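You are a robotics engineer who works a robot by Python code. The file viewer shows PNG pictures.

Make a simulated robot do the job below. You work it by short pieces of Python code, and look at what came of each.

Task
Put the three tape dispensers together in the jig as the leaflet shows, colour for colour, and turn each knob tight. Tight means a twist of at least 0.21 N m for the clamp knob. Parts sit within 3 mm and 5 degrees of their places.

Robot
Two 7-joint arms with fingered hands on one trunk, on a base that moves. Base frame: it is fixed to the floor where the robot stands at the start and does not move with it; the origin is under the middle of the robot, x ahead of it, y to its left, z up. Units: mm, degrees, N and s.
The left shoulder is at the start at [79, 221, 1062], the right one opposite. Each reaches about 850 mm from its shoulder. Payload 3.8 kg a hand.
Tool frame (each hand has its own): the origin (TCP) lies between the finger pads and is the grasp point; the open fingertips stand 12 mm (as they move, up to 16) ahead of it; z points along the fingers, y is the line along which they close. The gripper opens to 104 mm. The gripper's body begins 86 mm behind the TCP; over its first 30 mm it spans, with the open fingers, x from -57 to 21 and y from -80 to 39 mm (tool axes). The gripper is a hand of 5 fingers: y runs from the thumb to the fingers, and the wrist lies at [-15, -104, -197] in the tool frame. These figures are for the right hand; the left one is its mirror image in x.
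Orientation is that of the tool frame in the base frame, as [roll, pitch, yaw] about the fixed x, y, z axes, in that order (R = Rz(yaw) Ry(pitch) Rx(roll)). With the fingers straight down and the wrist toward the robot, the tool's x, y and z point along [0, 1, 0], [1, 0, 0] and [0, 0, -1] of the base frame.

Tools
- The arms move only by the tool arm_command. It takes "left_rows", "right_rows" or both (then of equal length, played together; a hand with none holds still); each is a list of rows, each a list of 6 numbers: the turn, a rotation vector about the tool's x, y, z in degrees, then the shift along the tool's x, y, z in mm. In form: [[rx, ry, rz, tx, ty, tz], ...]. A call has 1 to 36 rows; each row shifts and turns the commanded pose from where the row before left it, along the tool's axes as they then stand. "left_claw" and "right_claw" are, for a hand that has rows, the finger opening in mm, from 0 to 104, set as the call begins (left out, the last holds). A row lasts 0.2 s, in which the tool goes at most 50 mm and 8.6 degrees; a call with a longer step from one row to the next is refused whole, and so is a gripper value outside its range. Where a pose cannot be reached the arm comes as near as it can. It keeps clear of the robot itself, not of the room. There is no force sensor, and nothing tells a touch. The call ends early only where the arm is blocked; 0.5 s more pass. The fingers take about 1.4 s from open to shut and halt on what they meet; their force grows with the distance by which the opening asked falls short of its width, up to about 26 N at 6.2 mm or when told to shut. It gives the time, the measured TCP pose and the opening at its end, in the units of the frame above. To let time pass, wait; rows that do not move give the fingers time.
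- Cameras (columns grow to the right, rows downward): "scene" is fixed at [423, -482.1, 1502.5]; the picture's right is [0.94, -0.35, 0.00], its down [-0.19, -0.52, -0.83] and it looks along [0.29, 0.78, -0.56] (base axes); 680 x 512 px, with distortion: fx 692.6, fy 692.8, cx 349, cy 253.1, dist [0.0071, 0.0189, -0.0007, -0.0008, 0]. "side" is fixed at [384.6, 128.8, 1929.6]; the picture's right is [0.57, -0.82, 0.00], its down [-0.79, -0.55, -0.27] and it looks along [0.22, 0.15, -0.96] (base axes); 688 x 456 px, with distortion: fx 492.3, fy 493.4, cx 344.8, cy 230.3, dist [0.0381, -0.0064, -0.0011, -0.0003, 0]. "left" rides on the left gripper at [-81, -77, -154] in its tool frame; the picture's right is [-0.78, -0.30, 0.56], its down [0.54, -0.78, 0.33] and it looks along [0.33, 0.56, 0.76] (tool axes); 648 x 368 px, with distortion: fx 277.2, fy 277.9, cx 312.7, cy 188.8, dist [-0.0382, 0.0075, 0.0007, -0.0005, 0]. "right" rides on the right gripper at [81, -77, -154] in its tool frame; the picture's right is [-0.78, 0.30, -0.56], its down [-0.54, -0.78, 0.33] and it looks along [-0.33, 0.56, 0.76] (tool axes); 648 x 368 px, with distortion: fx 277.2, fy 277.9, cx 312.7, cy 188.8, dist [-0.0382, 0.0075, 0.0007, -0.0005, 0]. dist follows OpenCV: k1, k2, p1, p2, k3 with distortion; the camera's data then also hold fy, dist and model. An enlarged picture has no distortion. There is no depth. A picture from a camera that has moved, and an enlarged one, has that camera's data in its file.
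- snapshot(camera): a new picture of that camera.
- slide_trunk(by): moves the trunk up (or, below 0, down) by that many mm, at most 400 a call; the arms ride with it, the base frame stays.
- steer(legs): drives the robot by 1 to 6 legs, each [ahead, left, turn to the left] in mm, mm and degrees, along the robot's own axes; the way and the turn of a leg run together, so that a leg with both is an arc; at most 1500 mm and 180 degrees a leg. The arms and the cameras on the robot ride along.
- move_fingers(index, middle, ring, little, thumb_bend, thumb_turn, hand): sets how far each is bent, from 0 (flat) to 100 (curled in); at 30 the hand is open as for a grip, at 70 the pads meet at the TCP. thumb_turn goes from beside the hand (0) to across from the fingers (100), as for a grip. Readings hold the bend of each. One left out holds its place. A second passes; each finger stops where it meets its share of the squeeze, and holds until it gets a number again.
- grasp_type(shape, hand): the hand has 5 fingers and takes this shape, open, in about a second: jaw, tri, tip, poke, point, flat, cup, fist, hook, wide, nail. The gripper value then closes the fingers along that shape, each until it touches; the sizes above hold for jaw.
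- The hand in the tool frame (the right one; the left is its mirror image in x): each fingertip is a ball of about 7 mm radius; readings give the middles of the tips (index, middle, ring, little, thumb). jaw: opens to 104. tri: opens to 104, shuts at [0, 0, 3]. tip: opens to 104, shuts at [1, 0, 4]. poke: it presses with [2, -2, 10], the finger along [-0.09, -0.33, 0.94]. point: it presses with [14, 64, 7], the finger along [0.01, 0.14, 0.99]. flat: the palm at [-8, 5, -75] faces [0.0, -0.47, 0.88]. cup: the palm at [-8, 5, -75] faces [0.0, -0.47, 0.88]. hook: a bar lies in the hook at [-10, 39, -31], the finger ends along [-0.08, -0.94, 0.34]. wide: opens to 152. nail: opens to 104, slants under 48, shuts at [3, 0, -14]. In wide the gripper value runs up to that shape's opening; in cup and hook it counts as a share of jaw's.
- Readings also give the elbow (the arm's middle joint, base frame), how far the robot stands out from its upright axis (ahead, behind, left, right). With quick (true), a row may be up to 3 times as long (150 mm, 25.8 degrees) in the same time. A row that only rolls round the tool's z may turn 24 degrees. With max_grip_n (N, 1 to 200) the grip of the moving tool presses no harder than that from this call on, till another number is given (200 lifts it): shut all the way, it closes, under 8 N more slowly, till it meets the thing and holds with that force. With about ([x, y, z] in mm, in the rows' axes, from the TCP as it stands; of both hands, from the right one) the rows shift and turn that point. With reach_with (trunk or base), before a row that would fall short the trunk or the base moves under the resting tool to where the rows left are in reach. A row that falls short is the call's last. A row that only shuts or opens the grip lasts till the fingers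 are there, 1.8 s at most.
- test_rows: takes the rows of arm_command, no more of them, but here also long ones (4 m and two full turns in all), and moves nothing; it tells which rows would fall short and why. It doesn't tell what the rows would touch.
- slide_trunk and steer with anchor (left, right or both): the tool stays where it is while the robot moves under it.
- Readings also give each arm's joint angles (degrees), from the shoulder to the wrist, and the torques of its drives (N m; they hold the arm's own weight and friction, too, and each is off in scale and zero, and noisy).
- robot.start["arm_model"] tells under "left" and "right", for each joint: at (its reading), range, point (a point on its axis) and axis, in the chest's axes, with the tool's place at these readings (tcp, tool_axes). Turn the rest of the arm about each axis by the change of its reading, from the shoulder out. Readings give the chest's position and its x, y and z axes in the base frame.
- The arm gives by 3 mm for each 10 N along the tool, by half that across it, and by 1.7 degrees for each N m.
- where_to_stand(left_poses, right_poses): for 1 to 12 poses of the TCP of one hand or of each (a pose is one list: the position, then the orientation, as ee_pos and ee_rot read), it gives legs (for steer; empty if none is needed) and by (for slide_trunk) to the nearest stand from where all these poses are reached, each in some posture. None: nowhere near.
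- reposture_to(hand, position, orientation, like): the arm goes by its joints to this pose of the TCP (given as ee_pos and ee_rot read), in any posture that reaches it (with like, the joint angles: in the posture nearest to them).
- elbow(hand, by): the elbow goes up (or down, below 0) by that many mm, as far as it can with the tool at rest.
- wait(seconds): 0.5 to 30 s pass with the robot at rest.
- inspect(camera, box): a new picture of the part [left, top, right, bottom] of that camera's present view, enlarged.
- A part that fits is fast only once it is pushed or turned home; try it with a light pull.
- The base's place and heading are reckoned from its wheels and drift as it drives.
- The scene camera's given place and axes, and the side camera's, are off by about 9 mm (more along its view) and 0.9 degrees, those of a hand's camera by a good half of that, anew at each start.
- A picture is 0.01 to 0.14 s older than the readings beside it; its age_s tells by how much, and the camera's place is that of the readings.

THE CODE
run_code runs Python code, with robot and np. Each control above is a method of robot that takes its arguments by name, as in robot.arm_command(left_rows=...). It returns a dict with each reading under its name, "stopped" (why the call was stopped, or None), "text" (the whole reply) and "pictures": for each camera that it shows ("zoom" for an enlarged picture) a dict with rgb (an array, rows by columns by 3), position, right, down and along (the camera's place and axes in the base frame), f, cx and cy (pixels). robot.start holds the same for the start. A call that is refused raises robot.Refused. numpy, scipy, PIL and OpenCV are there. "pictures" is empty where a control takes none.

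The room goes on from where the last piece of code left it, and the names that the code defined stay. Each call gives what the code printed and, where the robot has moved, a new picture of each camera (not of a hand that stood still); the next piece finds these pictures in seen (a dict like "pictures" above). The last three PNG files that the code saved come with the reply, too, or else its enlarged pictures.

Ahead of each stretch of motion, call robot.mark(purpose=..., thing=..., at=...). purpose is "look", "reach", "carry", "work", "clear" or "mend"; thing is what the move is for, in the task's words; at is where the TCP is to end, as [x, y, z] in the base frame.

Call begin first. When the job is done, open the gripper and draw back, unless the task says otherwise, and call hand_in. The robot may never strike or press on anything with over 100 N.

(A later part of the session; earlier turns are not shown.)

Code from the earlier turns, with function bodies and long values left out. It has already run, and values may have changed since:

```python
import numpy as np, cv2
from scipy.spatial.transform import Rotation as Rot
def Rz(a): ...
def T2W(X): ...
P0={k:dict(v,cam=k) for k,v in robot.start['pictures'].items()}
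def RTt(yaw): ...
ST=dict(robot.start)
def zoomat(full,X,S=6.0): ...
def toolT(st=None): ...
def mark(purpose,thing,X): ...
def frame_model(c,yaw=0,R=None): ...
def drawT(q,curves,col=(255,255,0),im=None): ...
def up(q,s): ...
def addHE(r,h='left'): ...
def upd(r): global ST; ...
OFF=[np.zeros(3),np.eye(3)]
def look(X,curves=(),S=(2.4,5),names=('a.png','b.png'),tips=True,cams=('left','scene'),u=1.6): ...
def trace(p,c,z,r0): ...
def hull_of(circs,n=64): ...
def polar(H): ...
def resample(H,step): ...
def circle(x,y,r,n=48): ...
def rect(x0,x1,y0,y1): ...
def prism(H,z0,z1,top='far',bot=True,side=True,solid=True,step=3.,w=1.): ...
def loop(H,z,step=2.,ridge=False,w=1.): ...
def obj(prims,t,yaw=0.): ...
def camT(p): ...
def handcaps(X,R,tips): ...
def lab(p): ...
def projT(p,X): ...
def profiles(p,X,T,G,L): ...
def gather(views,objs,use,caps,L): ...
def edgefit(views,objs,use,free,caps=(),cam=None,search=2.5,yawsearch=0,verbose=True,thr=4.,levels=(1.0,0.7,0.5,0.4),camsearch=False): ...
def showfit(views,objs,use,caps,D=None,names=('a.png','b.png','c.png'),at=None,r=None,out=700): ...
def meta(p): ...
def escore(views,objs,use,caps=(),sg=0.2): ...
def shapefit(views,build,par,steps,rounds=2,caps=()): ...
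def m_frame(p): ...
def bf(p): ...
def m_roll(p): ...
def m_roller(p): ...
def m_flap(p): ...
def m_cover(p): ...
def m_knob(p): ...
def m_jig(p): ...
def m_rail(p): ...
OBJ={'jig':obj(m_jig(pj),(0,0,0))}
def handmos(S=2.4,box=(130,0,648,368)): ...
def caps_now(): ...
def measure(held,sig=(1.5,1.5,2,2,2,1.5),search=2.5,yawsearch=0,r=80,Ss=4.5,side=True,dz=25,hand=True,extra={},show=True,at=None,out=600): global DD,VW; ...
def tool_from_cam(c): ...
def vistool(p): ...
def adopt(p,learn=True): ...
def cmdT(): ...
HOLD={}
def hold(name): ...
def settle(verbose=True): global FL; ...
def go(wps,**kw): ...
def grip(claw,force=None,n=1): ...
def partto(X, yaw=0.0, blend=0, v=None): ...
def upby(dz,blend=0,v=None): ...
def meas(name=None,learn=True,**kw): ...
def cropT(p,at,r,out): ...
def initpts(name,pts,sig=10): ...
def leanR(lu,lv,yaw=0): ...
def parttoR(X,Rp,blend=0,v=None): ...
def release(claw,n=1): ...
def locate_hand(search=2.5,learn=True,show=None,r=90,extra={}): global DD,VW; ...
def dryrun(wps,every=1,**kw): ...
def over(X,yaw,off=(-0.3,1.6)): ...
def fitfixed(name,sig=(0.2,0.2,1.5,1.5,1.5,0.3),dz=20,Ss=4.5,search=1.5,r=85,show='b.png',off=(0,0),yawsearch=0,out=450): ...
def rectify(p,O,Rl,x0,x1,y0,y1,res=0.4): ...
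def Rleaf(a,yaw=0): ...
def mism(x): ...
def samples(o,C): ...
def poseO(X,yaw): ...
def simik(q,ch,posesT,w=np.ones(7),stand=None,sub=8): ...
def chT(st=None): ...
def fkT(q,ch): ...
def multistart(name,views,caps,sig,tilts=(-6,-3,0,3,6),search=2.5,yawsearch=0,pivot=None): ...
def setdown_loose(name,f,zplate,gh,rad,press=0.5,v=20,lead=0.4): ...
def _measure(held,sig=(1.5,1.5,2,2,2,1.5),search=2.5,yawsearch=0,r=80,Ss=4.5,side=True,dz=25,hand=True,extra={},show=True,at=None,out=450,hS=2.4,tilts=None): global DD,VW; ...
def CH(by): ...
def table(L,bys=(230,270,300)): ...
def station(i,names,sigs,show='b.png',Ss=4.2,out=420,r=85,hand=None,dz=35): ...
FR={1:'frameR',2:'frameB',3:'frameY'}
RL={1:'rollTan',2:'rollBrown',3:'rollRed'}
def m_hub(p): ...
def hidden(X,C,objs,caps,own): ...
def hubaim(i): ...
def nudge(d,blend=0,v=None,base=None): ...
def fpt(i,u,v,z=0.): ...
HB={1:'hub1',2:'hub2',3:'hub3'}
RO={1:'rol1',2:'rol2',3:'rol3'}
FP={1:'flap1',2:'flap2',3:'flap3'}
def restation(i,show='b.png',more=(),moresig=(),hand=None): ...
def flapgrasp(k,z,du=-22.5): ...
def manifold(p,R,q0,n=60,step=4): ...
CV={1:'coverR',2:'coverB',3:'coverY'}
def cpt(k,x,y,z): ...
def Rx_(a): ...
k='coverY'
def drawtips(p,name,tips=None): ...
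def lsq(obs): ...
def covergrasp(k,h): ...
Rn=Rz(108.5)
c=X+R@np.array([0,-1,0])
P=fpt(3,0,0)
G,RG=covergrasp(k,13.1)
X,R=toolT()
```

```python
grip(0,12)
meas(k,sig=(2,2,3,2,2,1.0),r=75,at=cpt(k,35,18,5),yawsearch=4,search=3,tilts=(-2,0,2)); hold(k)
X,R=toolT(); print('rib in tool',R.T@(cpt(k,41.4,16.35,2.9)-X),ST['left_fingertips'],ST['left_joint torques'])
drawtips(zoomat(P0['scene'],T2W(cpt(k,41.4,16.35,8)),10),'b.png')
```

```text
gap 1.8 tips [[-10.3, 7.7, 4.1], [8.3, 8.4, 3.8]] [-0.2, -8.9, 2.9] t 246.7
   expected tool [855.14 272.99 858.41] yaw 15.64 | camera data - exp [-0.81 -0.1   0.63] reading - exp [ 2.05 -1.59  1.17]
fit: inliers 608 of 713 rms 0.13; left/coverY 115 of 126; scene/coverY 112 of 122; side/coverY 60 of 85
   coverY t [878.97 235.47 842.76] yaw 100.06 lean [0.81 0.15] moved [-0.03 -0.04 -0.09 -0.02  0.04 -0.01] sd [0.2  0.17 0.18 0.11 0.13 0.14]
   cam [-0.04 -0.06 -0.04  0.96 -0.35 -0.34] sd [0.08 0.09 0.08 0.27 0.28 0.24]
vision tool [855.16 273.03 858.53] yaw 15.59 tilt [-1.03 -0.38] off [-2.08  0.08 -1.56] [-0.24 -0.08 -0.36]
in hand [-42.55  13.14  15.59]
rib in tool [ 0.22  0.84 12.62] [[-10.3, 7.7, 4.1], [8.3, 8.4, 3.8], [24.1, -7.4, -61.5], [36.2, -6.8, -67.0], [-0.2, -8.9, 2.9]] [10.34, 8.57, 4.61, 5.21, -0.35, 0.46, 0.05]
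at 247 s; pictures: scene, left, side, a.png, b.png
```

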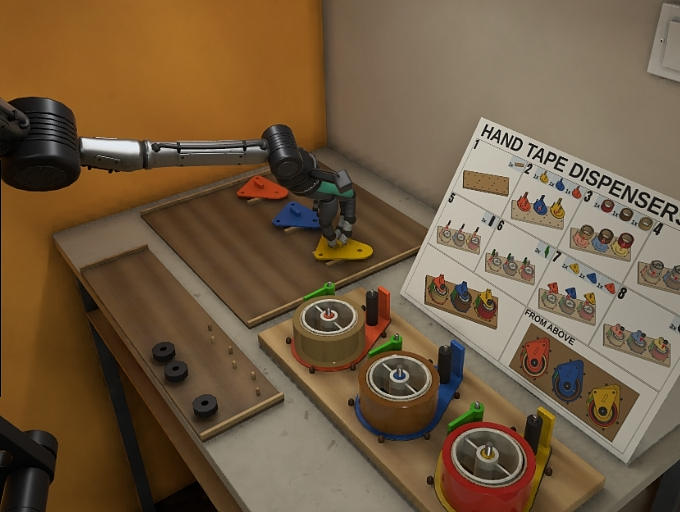

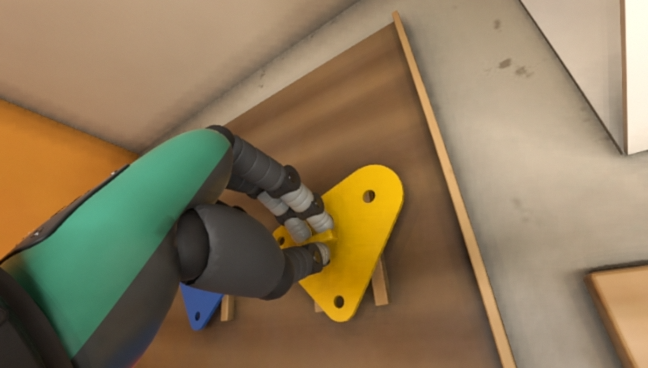

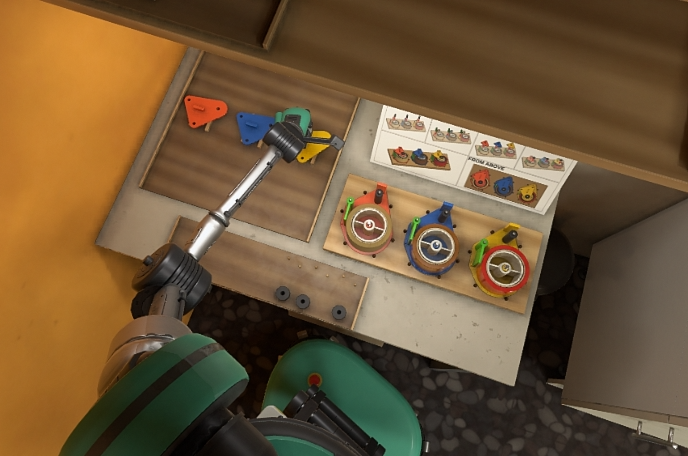

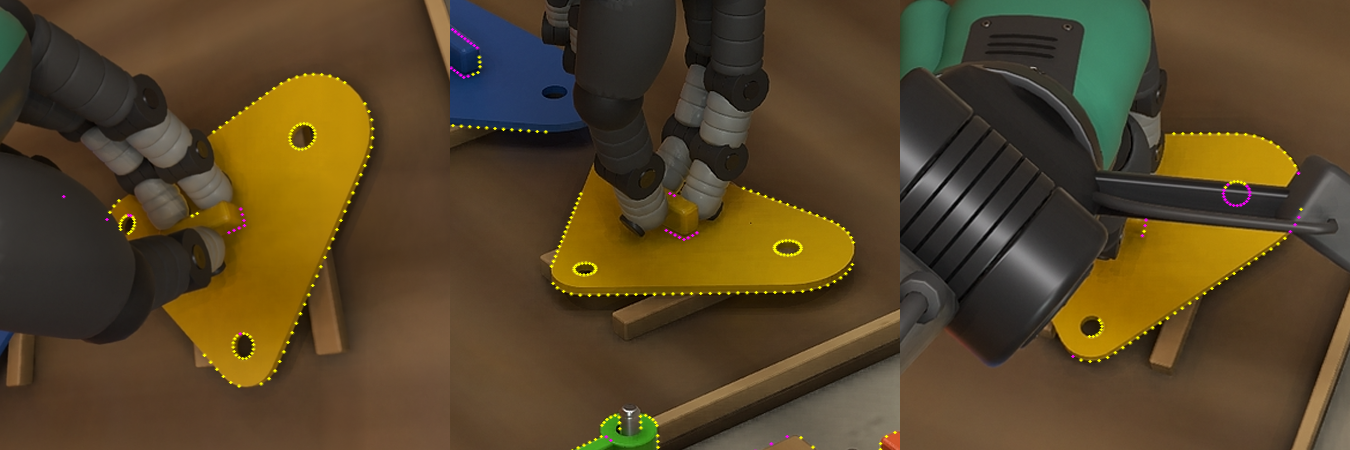

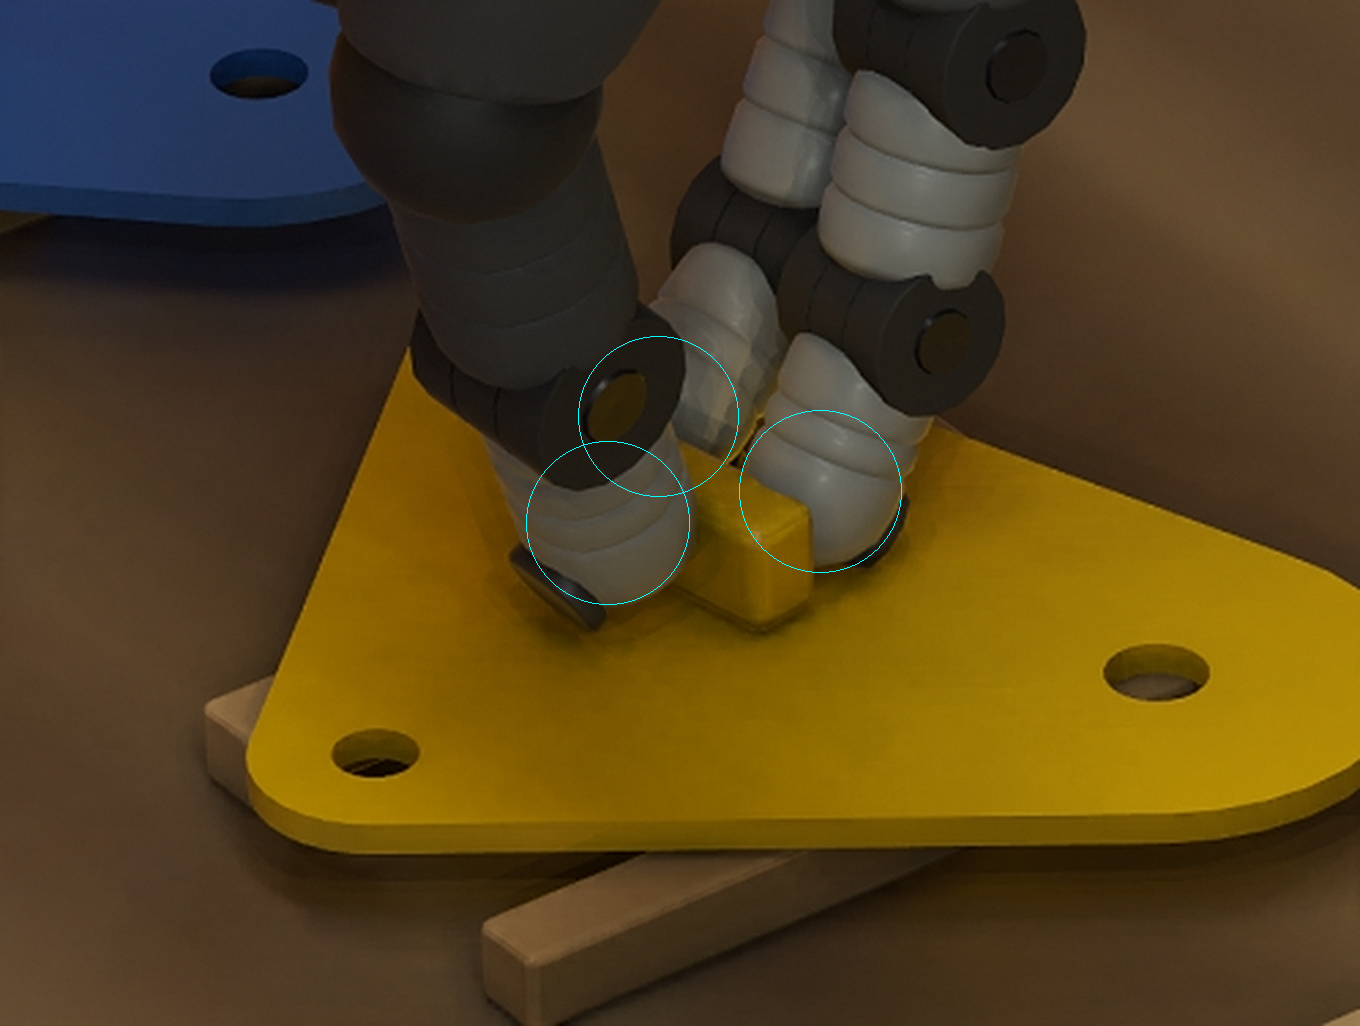

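```python
P=fpt(3,0,0)
mark('carry','yellow cover',partto([P[0],P[1],904.7],1.3)[0])
go([upby(22,0,50)])
meas(k,sig=(2,2,3,2,2,1.5),r=75,at=cpt(k,35,18,5),yawsearch=4,search=3,tilts=(-3,0,3))
X,R=toolT(); print('rib in tool',R.T@(cpt(k,41.4,16.35,2.9)-X),ST['left_fingertips'])
```

```text
rows 3 t 247.8 meas-cmd [-0.27 -0.11 -2.7 ] [-0.12 -0.11 -0.36] gap 1.9 q [14.2, 37.2, -7.4, 70.4, 15.8, -54.6, 40.0] elbow [324.6, 442.2, 1134.0]
   elbowT [ 440.  330. 1133.]
   expected tool [855.16 273.03 880.53] yaw 15.59 | camera data - exp [-1.57 -0.14 -1.51] reading - exp [ 1.68 -0.69 -1.15]
fit: inliers 553 of 667 rms 0.12; left/coverY 115 of 127; scene/coverY 113 of 124; side/coverY 64 of 94
   coverY t [878.89 235.17 863.4 ] yaw 100.49 lean [2.11 0.33] moved [-0.16  0.04  0.03 -0.02  0.    0.02] sd [0.2  0.16 0.16 0.11 0.13 0.14]
   cam [-0.01 -0.09 -0.05  1.06 -0.27  0.36] sd [0.08 0.09 0.08 0.28 0.28 0.23]
vision tool [855.08 272.73 879.41] yaw 15.59 tilt [-1.03 -0.46] off [-2.07 -0.23 -2.68] [-0.33 -0.1  -0.35]
in hand [-42.53  13.15  15.88]
rib in tool [ 0.13  0.59 12.45] [[-10.3, 7.7, 4.1], [8.3, 8.4, 3.8], [25.0, -4.5, -64.4], [36.3, -5.6, -69.8], [-0.2, -8.9, 2.9]]
at 248 s; pictures: scene, left, side, a.png
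```

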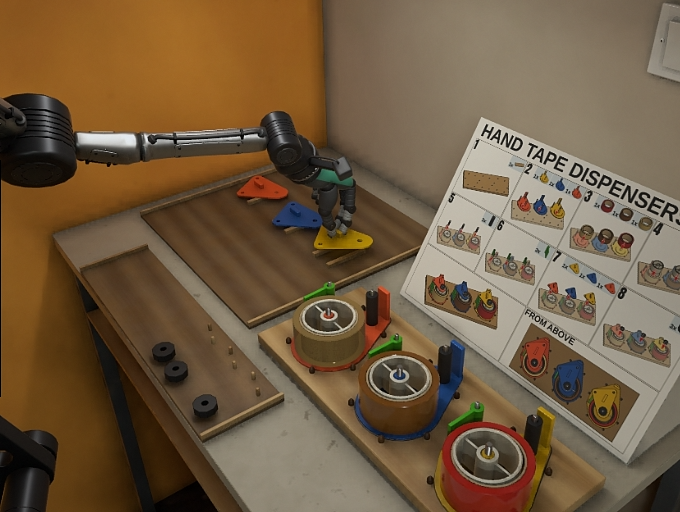

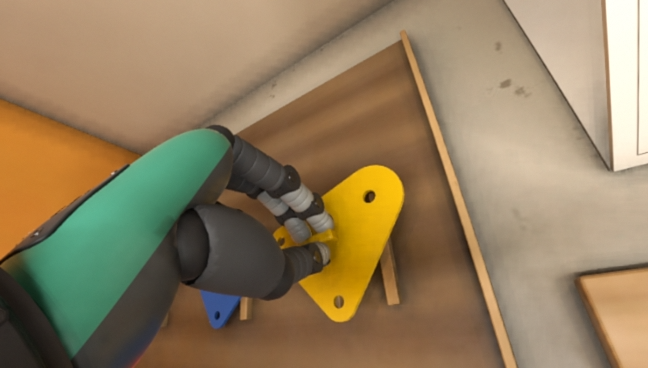

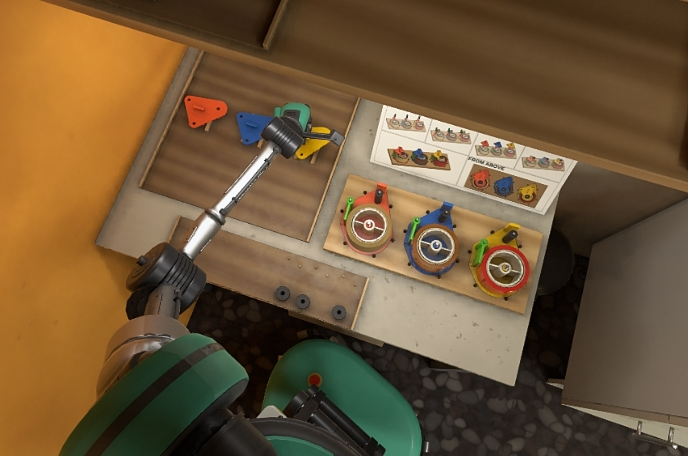

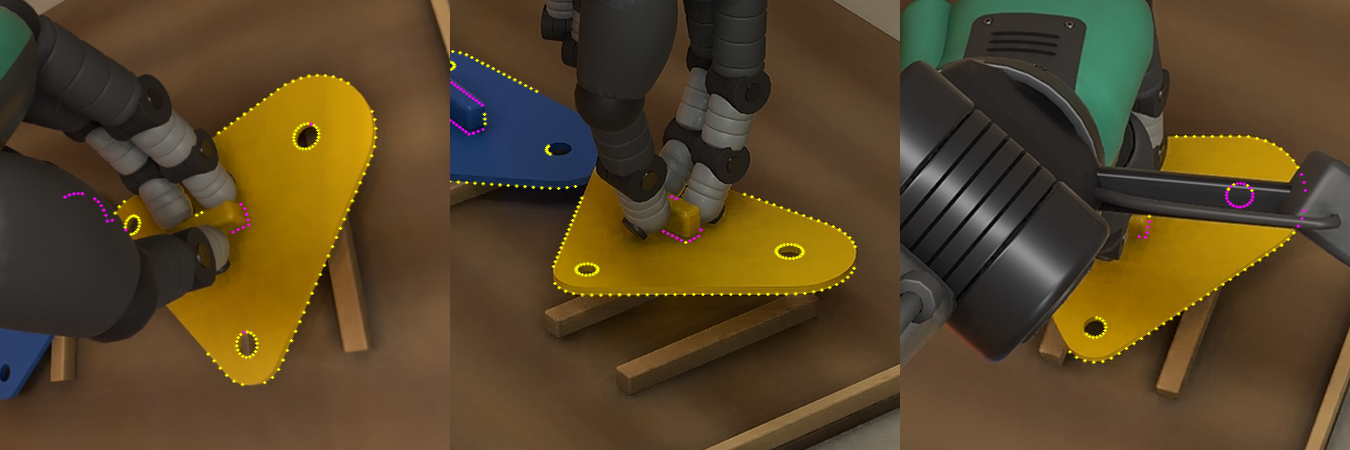

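```python
def fyaw(i): o=OBJ[FR[i]]; return np.degrees(np.arctan2(o['R'][1,0],o['R'][0,0]))
def ribto(X,yaw,blend=0,v=None):   # waypoint by the rib's place (z = underside of the plate)
    return partto(np.array(X,float)-Rz(yaw)@np.array([41.4,16.35,0]),yaw,blend,v)
P=fpt(3,0,0); fy=fyaw(3); Q=fpt(3,41.4,16.35)
OFF[0]=np.array([-2.8,0.9,-1.0]); OFF[1]=Rot.from_rotvec(np.radians([-0.2,0.25,-0.3])).as_matrix()
wps=[ribto([835,255,940],92,35),ribto([770,60,945],40,60),ribto([Q[0],Q[1]+22,943],fy+2,16),partto([P[0],P[1],924.5],fy,0,55)]
dryrun(wps+[partto([P[0],P[1],904.7],fy)])
go(wps)
meas(k,sig=(3,3,3,2,2,1.5),r=75,at=fpt(3,35,15,920),yawsearch=4,search=3,tilts=(-3,0,3),extra={'frameY':(0.1,0.1,0.5,0.5,0.5,0.2)})
def coverr(i):
    k=CV[i]; return [np.round(cpt(k,x,y,0)-fpt(i,x,y,0),2) for x,y in((0,0),(76,0),(40,54.6))]
print(coverr(3))
```

```text
every row is in reach
rows 18 t 251.9 meas-cmd [-1.65 -1.68 -2.65] [ 0.1  -0.18 -0.1 ] gap 1.9 q [48.2, 4.7, -41.9, 48.2, 57.5, -56.6, -43.2] elbow [452.1, 262.6, 1179.9]
   elbowT [ 511.  121. 1179.]
   expected tool [ 737.52 -219.72  939.84] yaw -83.60 | camera data - exp [-0.61 -0.95 -3.05] reading - exp [ 0.37 -2.8  -1.65]
fit: inliers 1234 of 1538 rms 0.17; left/frameY 32 of 33; left/coverY 118 of 133; scene/frameY 39 of 39; scene/coverY 101 of 115; side/frameY 16 of 23; side/coverY 71 of 103
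   coverY t [ 697.18 -240.93  922.01] yaw 3.85 lean [-1.41  0.06] moved [ 0.04 -0.11  0.1   0.02 -0.01 -0.04] sd [0.25 0.25 0.12 0.1  0.07 0.14]
   frameY t [ 696.25 -237.9   850.7 ] yaw 1.21 lean [-0.03  0.14] moved [ 0.01  0.01 -0.09 -0.39 -0.09  0.01] sd [0.1  0.1  0.14 0.14 0.14 0.19]
   cam [-0.05 -0.01  0.03 -0.06  0.15 -0.09] sd [0.06 0.06 0.06 0.25 0.23 0.17]
vision tool [ 736.76 -221.17  938.54] yaw -83.36 tilt [ 0.02 -1.08] off [-3.13 -0.7  -2.29] [-0.15 -0.06 -0.05]
in hand [-41.56  14.74  16.89]
[array([  0.93,  -3.04, 922.01]), array([  0.76,   0.47, 923.87]), array([ -1.68,  -1.3 , 922.85])]
at 252 s; pictures: scene, left, side, a.png
```

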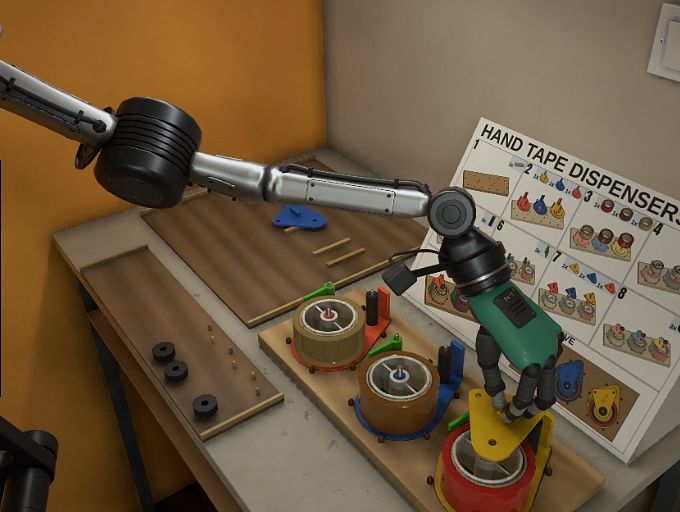

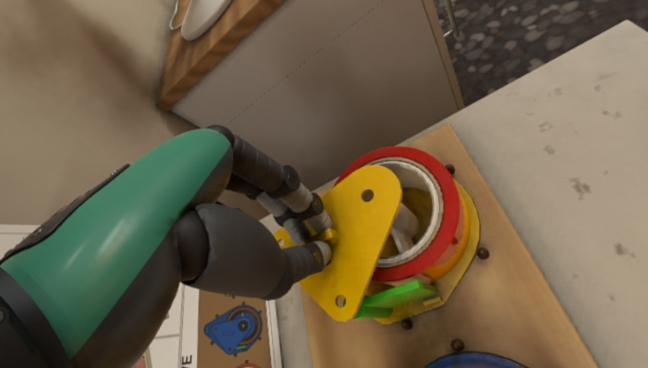

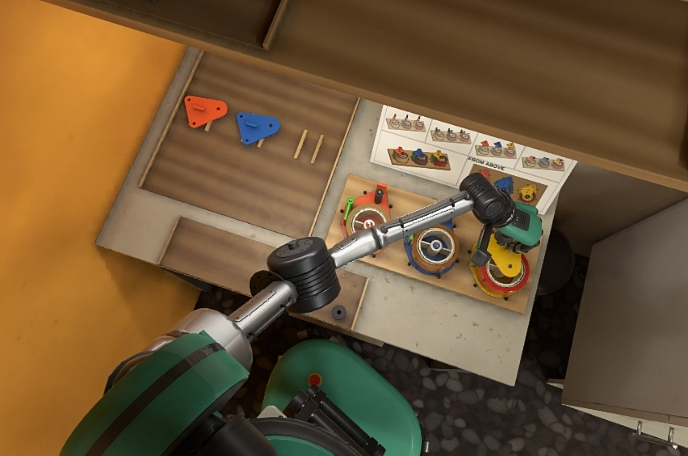

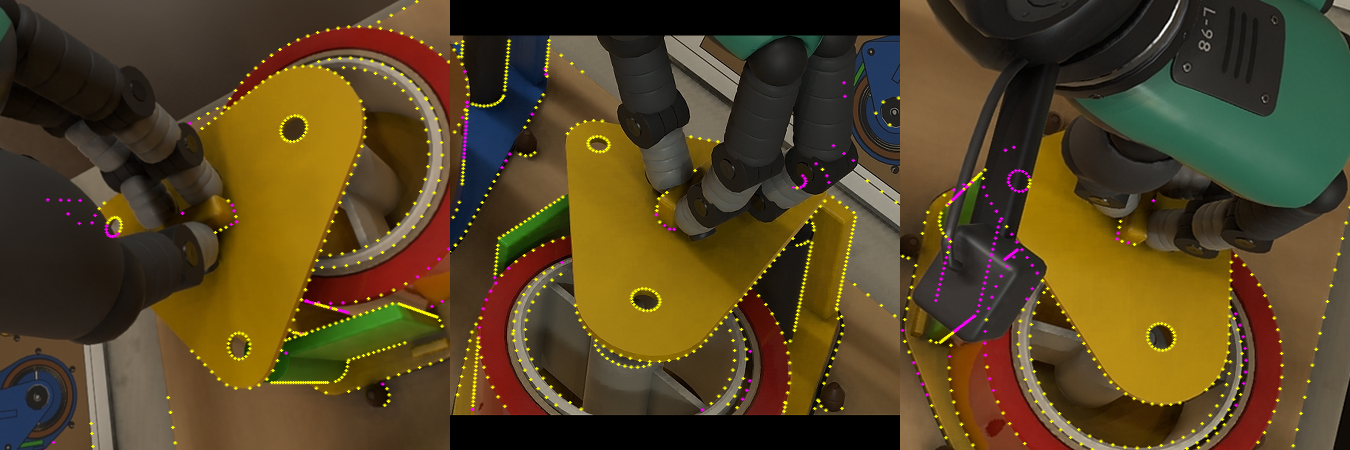

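```python
OBJ['frameY']['t'][:2]=[696.55,-237.83]; OBJ['frameY']['R']=Rz(1.28); P=fpt(3,0,0); fy=1.28
Q=fpt(3,41.4,16.35); e=cpt(k,41.4,16.35,0)[:2]-Q[:2]; print(e)
go([ribto([Q[0]+0.3*e[0],Q[1]+0.3*e[1],921.5],fy,0,20)])
meas(k,sig=(1.5,1.5,2,1.5,1.5,1.5),r=75,at=fpt(3,35,15,920))
print(coverr(3))
```

```text
[-0.19 -1.28]
rows 2 t 252.7 meas-cmd [-0.93 -0.29 -1.78] [-0.09 -0.04 -0.33] gap 1.9 q [50.4, 3.2, -40.8, 42.8, 60.9, -58.3, -49.1] elbow [460.8, 253.9, 1188.4]
   elbowT [ 517.  110. 1187.]
   expected tool [ 737.3  -220.27  937.07] yaw -85.90 | camera data - exp [ 0.17  0.85 -0.62] reading - exp [ 2.23 -0.23  0.51]
fit: inliers 1269 of 1533 rms 0.18; left/coverY 108 of 117; scene/coverY 101 of 114; side/coverY 74 of 102
   coverY t [ 697.17 -237.52  922.16] yaw 1.06 lean [-0.    0.17] moved [-0.17 -0.   -0.22  0.67  0.69  0.66] sd [0.27 0.27 0.12 0.1  0.07 0.14]
   cam [-0.05  0.01  0.02  0.03  0.18 -0.11] sd [0.06 0.06 0.05 0.25 0.24 0.17]
vision tool [ 738.03 -219.76  937.62] yaw -86.12 tilt [-1.56 -0.99] off [-2.58 -0.   -1.74] [-0.21  0.05 -0.27]
in hand [-41.51  14.72  16.87]
[array([  0.62,   0.31, 922.16]), array([  0.62,   0.02, 922.16]), array([  0.83,   0.16, 922.  ])]
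at 253 s; pictures: scene, side, a.png
```

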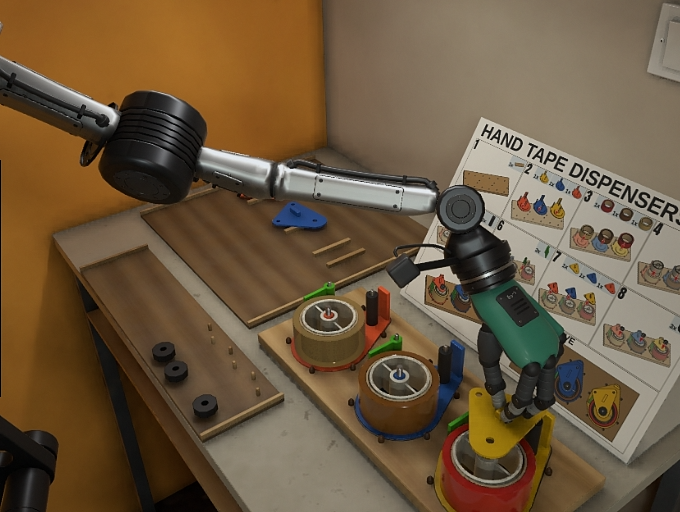

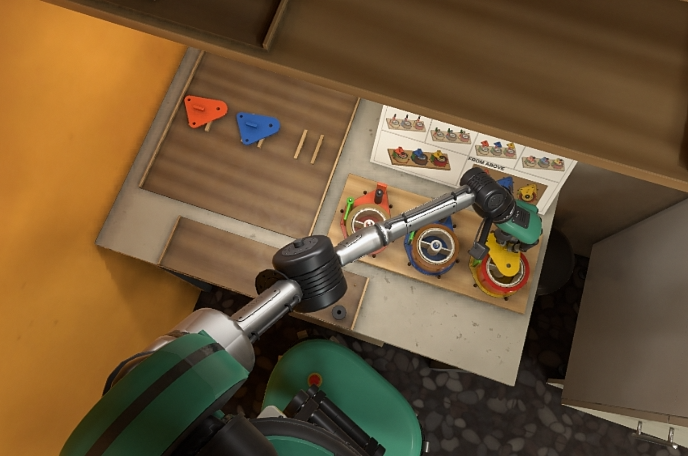

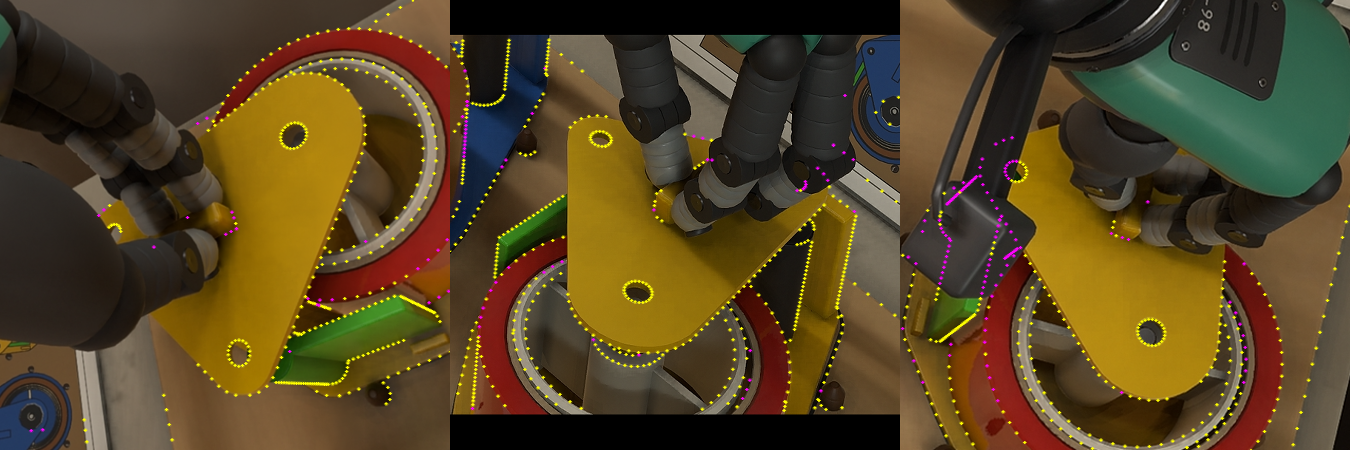

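```python
dryrun([nudge([-0.5,-0.4,-18])])
go([nudge([-0.55,-0.4,-2],0,12),nudge([-0.55,-0.4,-8.0],0,16)])
meas(k,sig=(1.5,1.5,2,1.5,1.5,2),r=75,at=fpt(3,35,15,914),extra={'frameY':(0.1,0.1,0.4,0.4,0.4,0.2)})
print(coverr(3))
```

```text
every row is in reach
rows 2 t 253.3 meas-cmd [-1.51  0.55 -0.88] [ 0.03 -0.1  -0.34] gap 2.1 q [50.4, 2.5, -40.6, 40.8, 61.2, -57.5, -50.5] elbow [458.3, 250.5, 1188.2]
   elbowT [ 514.  108. 1187.]
   expected tool [ 737.48 -220.16  929.62] yaw -86.12 | camera data - exp [0.87 0.81 0.57] reading - exp [1.18 0.23 0.86]
fit: inliers 1268 of 1533 rms 0.17; left/frameY 31 of 32; left/coverY 111 of 119; scene/frameY 39 of 40; scene/coverY 105 of 116; side/frameY 13 of 23; side/coverY 67 of 102
   coverY t [ 697.06 -236.99  915.01] yaw 0.29 lean [ 0.24 -0.08] moved [ 0.26  0.25 -0.78  0.44  0.94  0.85] sd [0.25 0.24 0.12 0.11 0.07 0.14]
   frameY t [ 696.23 -237.86  850.71] yaw 1.22 lean [ 0. -0.] moved [ 0.    0.   -0.06 -0.32 -0.03  0.01] sd [0.1  0.1  0.13 0.15 0.14 0.19]
   cam [-0.04  0.02  0.01  0.06  0.12 -0.08] sd [0.06 0.07 0.05 0.25 0.23 0.16]
vision tool [ 737.94 -219.75  930.4 ] yaw -86.09 tilt [-1.53 -0.99] off [-2.26  0.52 -0.97] [-0.21  0.01 -0.24]
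in hand [-41.51  14.17  16.77]
[array([  0.82,   0.87, 915.01]), array([  0.84,  -0.37, 914.69]), array([  1.73,   0.23, 914.92])]
at 253 s; pictures: scene, left, side, a.png
```

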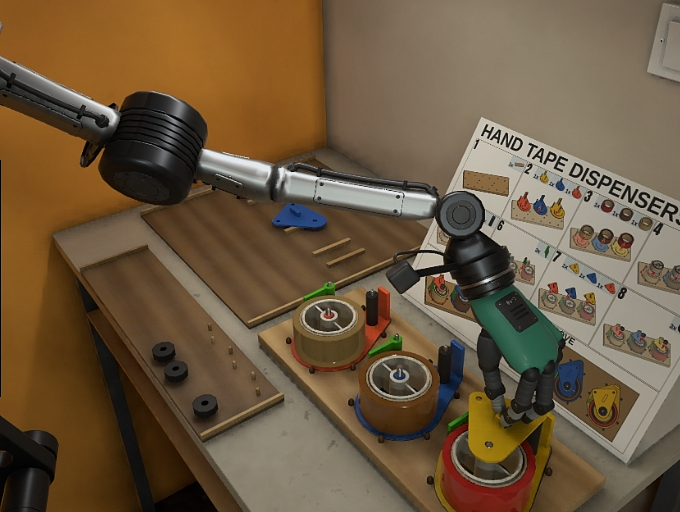

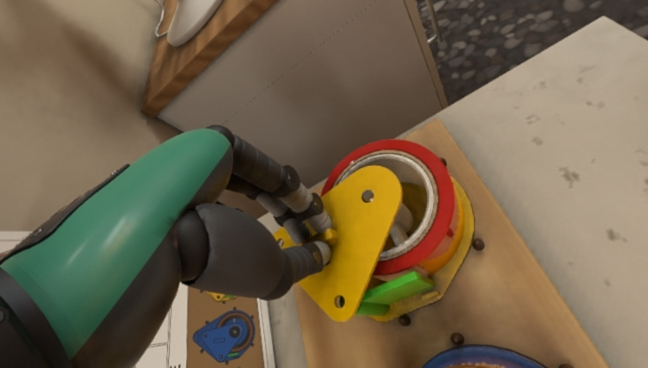

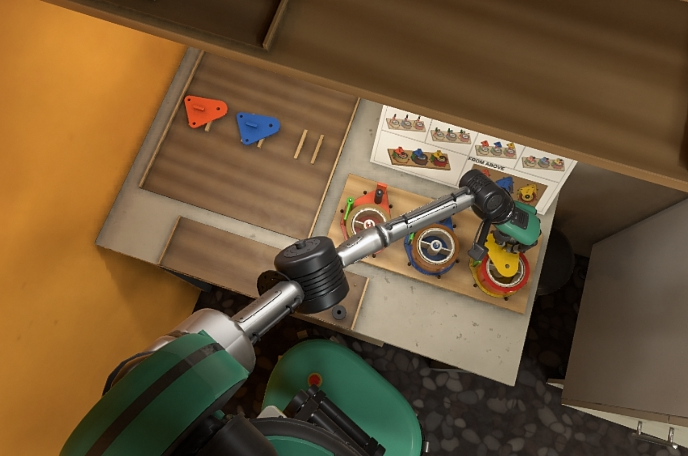

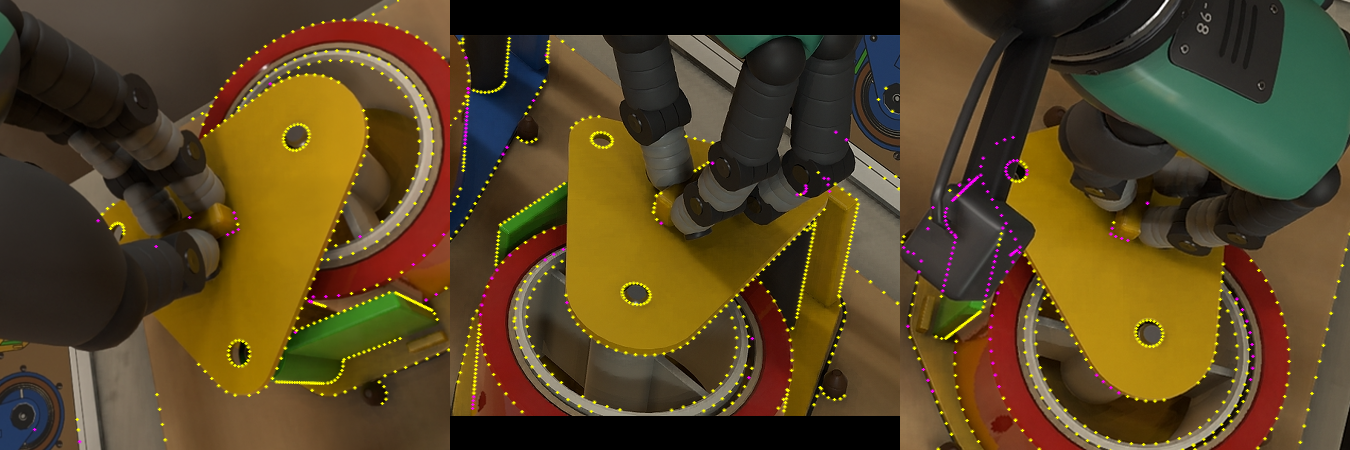

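```python
P=fpt(3,0,0)
go([partto([P[0]+0.3,P[1]+0.1,913.8],1.25,0,10),partto([P[0]+0.3,P[1]+0.1,908.5],1.25,0,14)])
meas(k,sig=(1.5,1.5,2,1.5,1.5,2),r=75,at=fpt(3,35,15,910),extra={'frameY':(0.1,0.1,0.4,0.4,0.4,0.2)})
print(coverr(3))
```

```text
rows 2 t 254.1 meas-cmd [-0.58 -0.24 -2.22] [-0.03  0.35 -0.3 ] gap 2.1 q [49.8, 2.3, -40.7, 40.5, 60.7, -56.2, -49.8] elbow [457.9, 246.0, 1186.3]
   elbowT [ 512.  104. 1185.]
   expected tool [ 737.05 -219.81  924.03] yaw -85.13 | camera data - exp [ 0.42 -0.04 -1.57] reading - exp [ 1.39 -1.2  -1.25]
fit: inliers 1153 of 1413 rms 0.17; left/frameY 34 of 39; left/coverY 68 of 76; scene/frameY 45 of 50; scene/coverY 63 of 70; side/frameY 21 of 32; side/coverY 37 of 66
   coverY t [ 696.1  -237.54  907.74] yaw 1.30 lean [ 0.58 -0.38] moved [ 0.38  0.58  0.04 -0.44  0.22 -0.76] sd [0.4  0.29 0.16 0.15 0.09 0.19]
   frameY t [ 696.21 -237.81  850.74] yaw 1.18 lean [ 0.01 -0.  ] moved [-0.    0.01 -0.04 -0.02  0.05  0.02] sd [0.09 0.09 0.13 0.15 0.14 0.19]
   cam [-0.04  0.01  0.01  0.    0.13 -0.03] sd [0.07 0.06 0.06 0.24 0.23 0.17]
vision tool [ 736.73 -219.65  922.89] yaw -85.06 tilt [-1.62 -1.  ] off [-2.61  0.58 -2.11] [-0.22  0.38 -0.17]
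in hand [-41.55  14.09  16.6 ]
[array([ -0.12,   0.27, 907.74]), array([ -0.12,   0.42, 906.98]), array([ -0.22,   0.34, 907.71])]
at 254 s; pictures: scene, left, side, a.png
```

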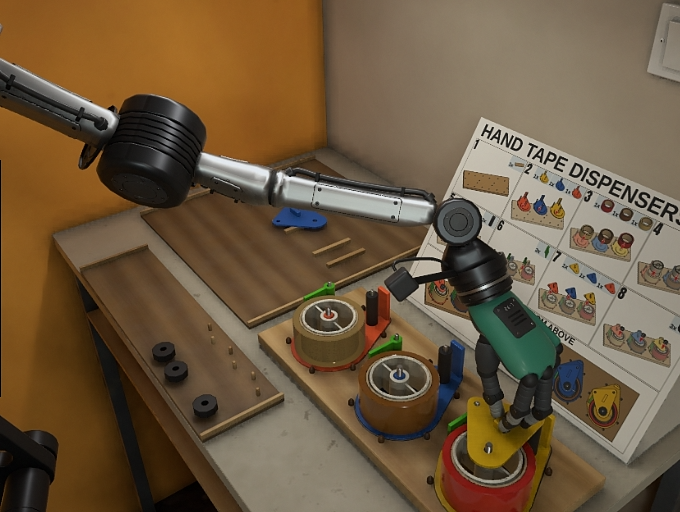

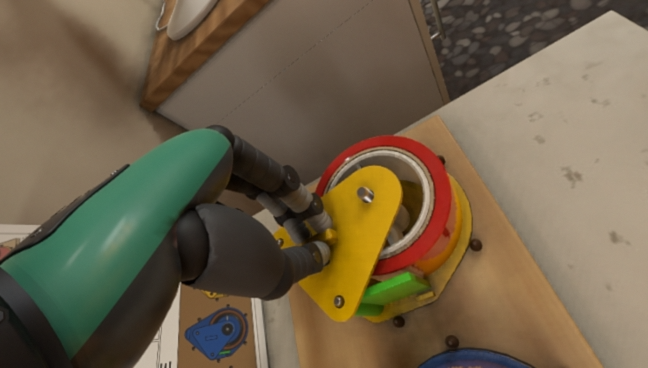

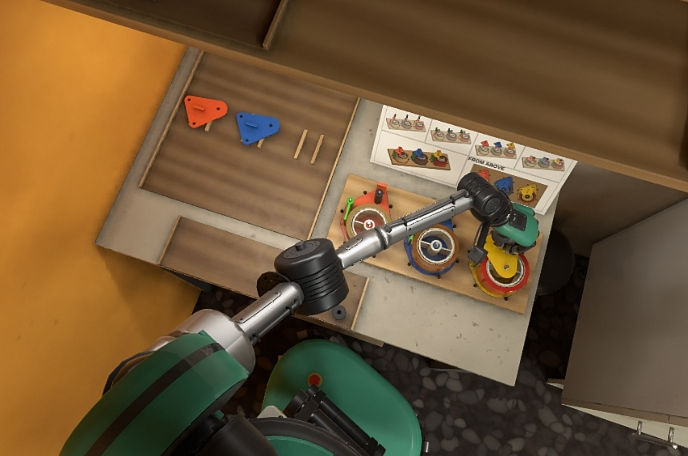

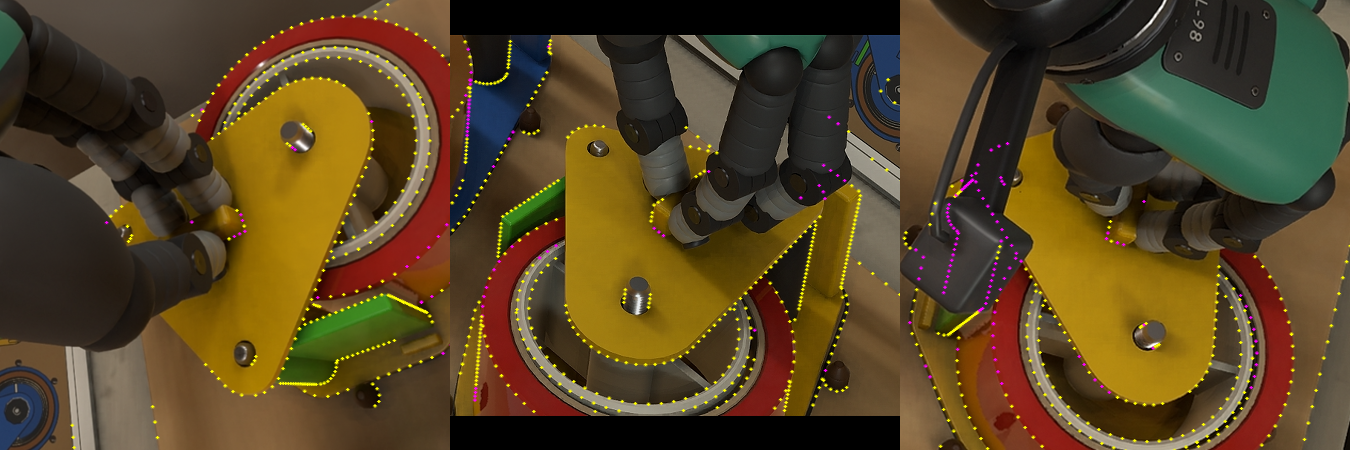

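```python
go([nudge([0,0,-2.2],0,12)])
mark('clear','yellow cover',cmdT()[0])
release(17)
OBJ[k]['t'][2]=905; OBJ[k]['R']=Rz(1.25)
meas(k,sig=(1,1,1.5,1,1,1.5),r=75,at=fpt(3,35,15,908),extra={'frameY':(0.1,0.1,0.4,0.4,0.4,0.2)})
print(coverr(3))
fitfixed('coverB',sig=(0.3,0.3,1.5,1.5,1.5,0.4),dz=3,r=75,off=(-16,40),show='b.png',Ss=6)
```

```text
rows 1 t 254.5 meas-cmd [-1.28 -1.24 -2.12] [-0.03  0.35 -0.4 ] gap 2.1 q [49.9, 2.1, -40.6, 39.9, 60.8, -56.0, -50.2] elbow [459.6, 246.5, 1186.3]
   elbowT [ 514.  104. 1185.]
   expected tool [ 736.73 -219.65  920.69] yaw -85.06 | camera data - exp [ 0.7  -0.15  0.15] reading - exp [ 0.76 -2.12 -0.01]
gap 15.9 tips [[-8.2, 15.4, 4.0], [8.6, 15.9, 4.5]] [0.3, -16.9, 2.7] t 256.0
   expected tool [ 736.73 -219.65  920.69] yaw -85.06 | camera data - exp [ 0.7  -0.38  0.4 ] reading - exp [ 0.8  -2.34  0.29]
fit: inliers 1172 of 1474 rms 0.17; left/frameY 39 of 42; left/coverY 79 of 103; scene/frameY 44 of 48; scene/coverY 63 of 81; side/frameY 21 of 34; side/coverY 41 of 80
   coverY t [ 696.04 -237.65  905.88] yaw 0.67 lean [0.21 0.12] moved [-0.12  0.21 -0.58 -0.05 -0.11  0.88] sd [0.43 0.32 0.17 0.15 0.09 0.18]
   frameY t [ 696.23 -237.8   850.77] yaw 1.18 lean [0.02 0.01] moved [-0.01  0.01 -0.01  0.02  0.    0.03] sd [0.09 0.09 0.13 0.14 0.14 0.19]
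   cam [-0.02  0.01  0.    0.02  0.08 -0.03] sd [0.07 0.07 0.06 0.24 0.23 0.17]
vision tool [ 736.81 -219.93  921.65] yaw -85.09 tilt [-1.53 -1.05] off [-2.45  0.34 -1.15] [-0.24  0.28 -0.2 ]
[array([ -0.19,   0.16, 905.88]), array([ -0.18,  -0.52, 905.6 ]), array([  0.3 ,  -0.19, 905.63])]
fit: inliers 294 of 386 rms 0.10; scene/coverB 137 of 193; side/coverB 157 of 193
   coverB t [874.15 366.05 842.41] yaw 90.00 lean [ 0.15 -0.02] moved [ 0.02  0.15 -0.04  0.31  0.12 -0.22] sd [0.13 0.13 0.12 0.1  0.1  0.13]
at 256 s; pictures: scene, left, side, a.png, b.png
```

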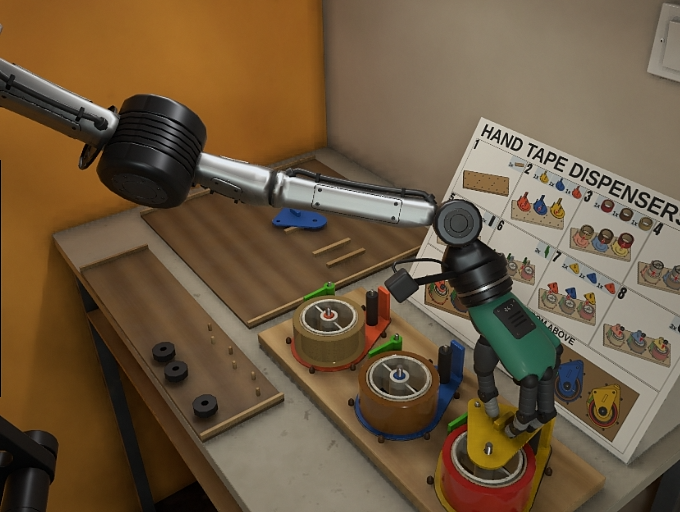

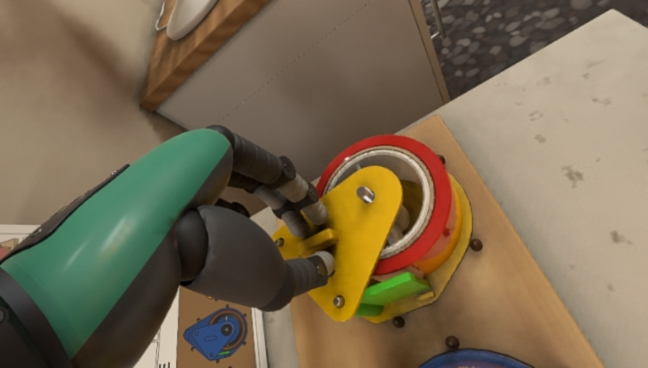

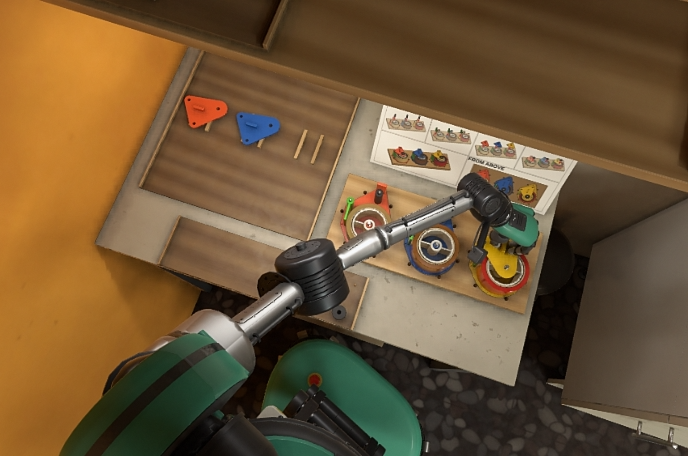

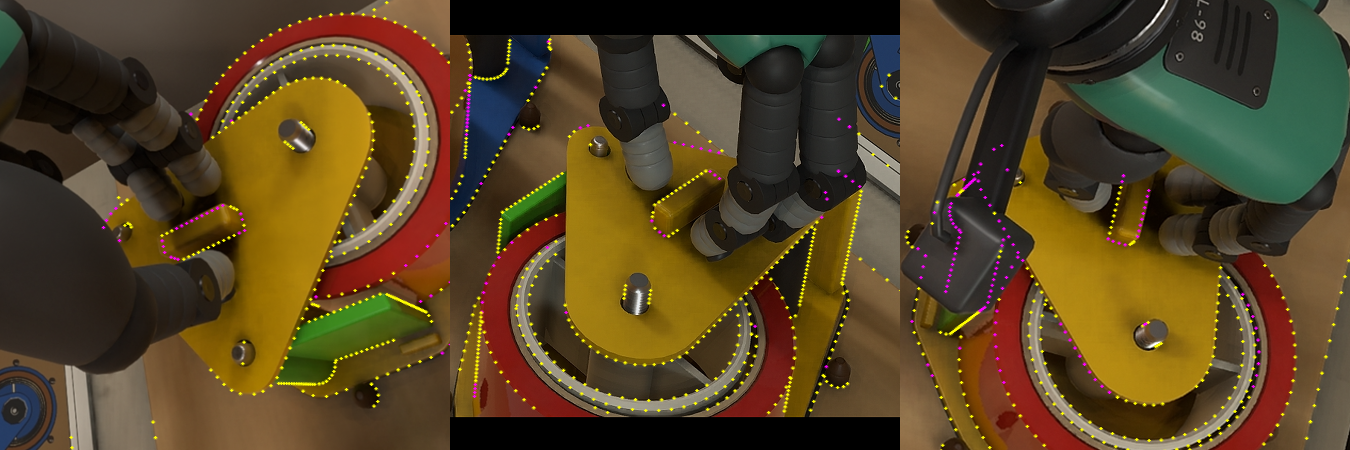

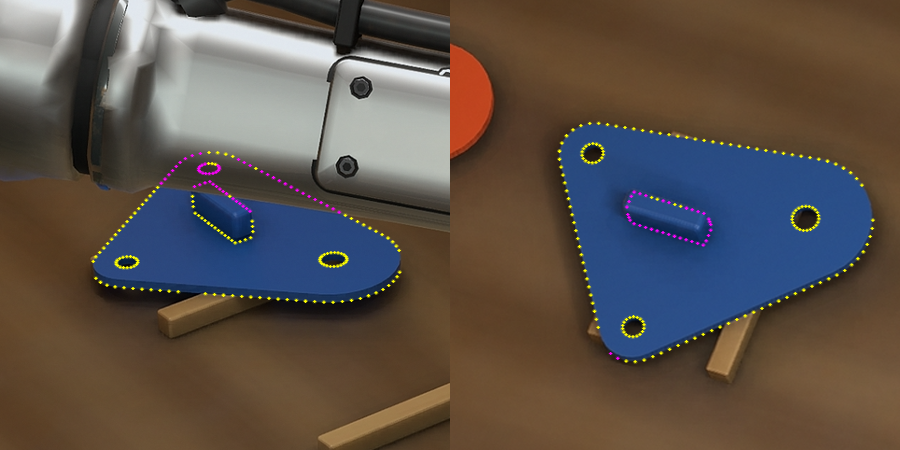

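```python
k='coverB'; G,RG=covergrasp(k,28)
mark('reach','blue cover',covergrasp(k,13)[0])
OFF[0]=np.array([-2.0,-0.1,-1.1]); OFF[1]=Rot.from_rotvec(np.radians([-0.2,0.1,-0.3])).as_matrix()
wps=[upby(30,16),(np.array([790,120,955.]),RTt(-40),70),(G+[-12,-28,48],RTt(-5)@Rx_(1),30),(G,RG,0,80)]
dryrun(wps+[(G-[0,0,16],RG)])
go(wps,claw=22)
meas(k,sig=(0.3,0.3,1.5,1.5,1.5,0.4),r=75,at=cpt(k,35,18,5))
X,R=toolT(); print('rib in tool',R.T@(cpt(k,41.4,16.35,2.9)-X),ST['left_fingertips'])
def restation2(i,show='b.png'):
    station(i,[FR[i],RL[i],HB[i],RO[i],FP[i],CV[i]],[(0.1,0.1,1,1,1,0.2),(0.2,0.2,0.01,1,1,0.3),(0.2,0.2,0.5,1,1,0.3),(0.3,0.3,0.01,1,1,0.3),(0.3,0.3,2,1,1,0.5),(1,1,1,1,1,1)],show=show)
restation2(3)
```

```text
every row is in reach
rows 19 t 260.2 meas-cmd [ 0.06  0.25 -1.48] [-0.08  0.03 -0.41] gap 19.8 q [14.7, 49.8, -7.4, 50.8, 56.0, -37.9, -5.5] elbow [320.6, 491.9, 1180.9]
   elbowT [ 450.  378. 1180.]
   expected tool [857.69 407.45 873.36] yaw 0.00 | camera data - exp [-1.04 -0.17 -0.28] reading - exp [ 2.08 -0.24 -0.38]
fit: inliers 493 of 620 rms 0.15; left/coverB 124 of 156; scene/coverB 145 of 178; side/coverB 100 of 124
   coverB t [874.07 366.05 842.56] yaw 90.03 lean [ 0.21 -0.05] moved [ 0.03  0.07  0.03 -0.08 -0.    0.15] sd [0.11 0.13 0.12 0.1  0.12 0.13]
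   cam [ 0.   -0.04  0.05  0.47  0.49 -0.25] sd [0.07 0.08 0.08 0.3  0.26 0.3 ]
vision tool [857.02 407.66 872.61] yaw -0.03 tilt [-0.92  0.09] off [-2.7  -0.09 -1.85] [-0.09  0.05 -0.34]
rib in tool [-0.26  1.12 27.04] [[-7.7, 17.5, 4.9], [9.7, 18.3, 4.3], [24.7, -6.8, -55.3], [36.9, -7.6, -61.8], [-0.3, -18.5, 2.9]]
fit: inliers 1077 of 1251 rms 0.18; scene/frameY 65 of 72; scene/rollRed 118 of 135; scene/hub3 72 of 74; scene/rol3 21 of 21; scene/flap3 24 of 24; scene/coverY 118 of 129; side/frameY 86 of 92; side/rollRed 98 of 123; side/hub3 74 of 74; side/flap3 71 of 71; side/coverY 106 of 142
   frameY t [ 696.57 -237.73  850.78] yaw 1.30 lean [0.02 0.01] moved [-0.   -0.    0.12  0.34  0.08  0.01] sd [0.09 0.09 0.12 0.11 0.15 0.19]
   rollRed t [ 696.45 -239.23  853.77] yaw -0.00 lean [-0.29 -0.06] moved [-0.01  0.01  0.   -0.03 -0.01  0.04] sd [0.15 0.13 0.01 0.11 0.12 0.18]
   hub3 t [ 696.15 -237.68  856.58] yaw -89.53 lean [-0.11  0.14] moved [ 0.   -0.02  0.03 -0.02 -0.03  0.02] sd [0.18 0.18 0.49 0.19 0.17 0.16]
   rol3 t [ 772.63 -236.38  853.58] yaw -25.01 lean [0.21 0.06] moved [ 0.01  0.01  0.   -0.07 -0.02 -0.01] sd [0.27 0.29 0.01 0.73 0.46 0.3 ]
   flap3 t [ 735.71 -182.73  853.25] yaw 0.99 lean [0.27 0.06] moved [ 0.03  0.05 -0.08  0.   -0.03 -0.03] sd [0.18 0.23 0.24 0.15 0.12 0.22]
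   coverY t [ 696.1  -237.62  905.86] yaw 0.63 lean [0.69 0.47] moved [-0.36  0.48 -0.03  0.06  0.03 -0.02] sd [0.22 0.21 0.12 0.1  0.09 0.21]
at 260 s; pictures: scene, left, side, a.png, b.png
```

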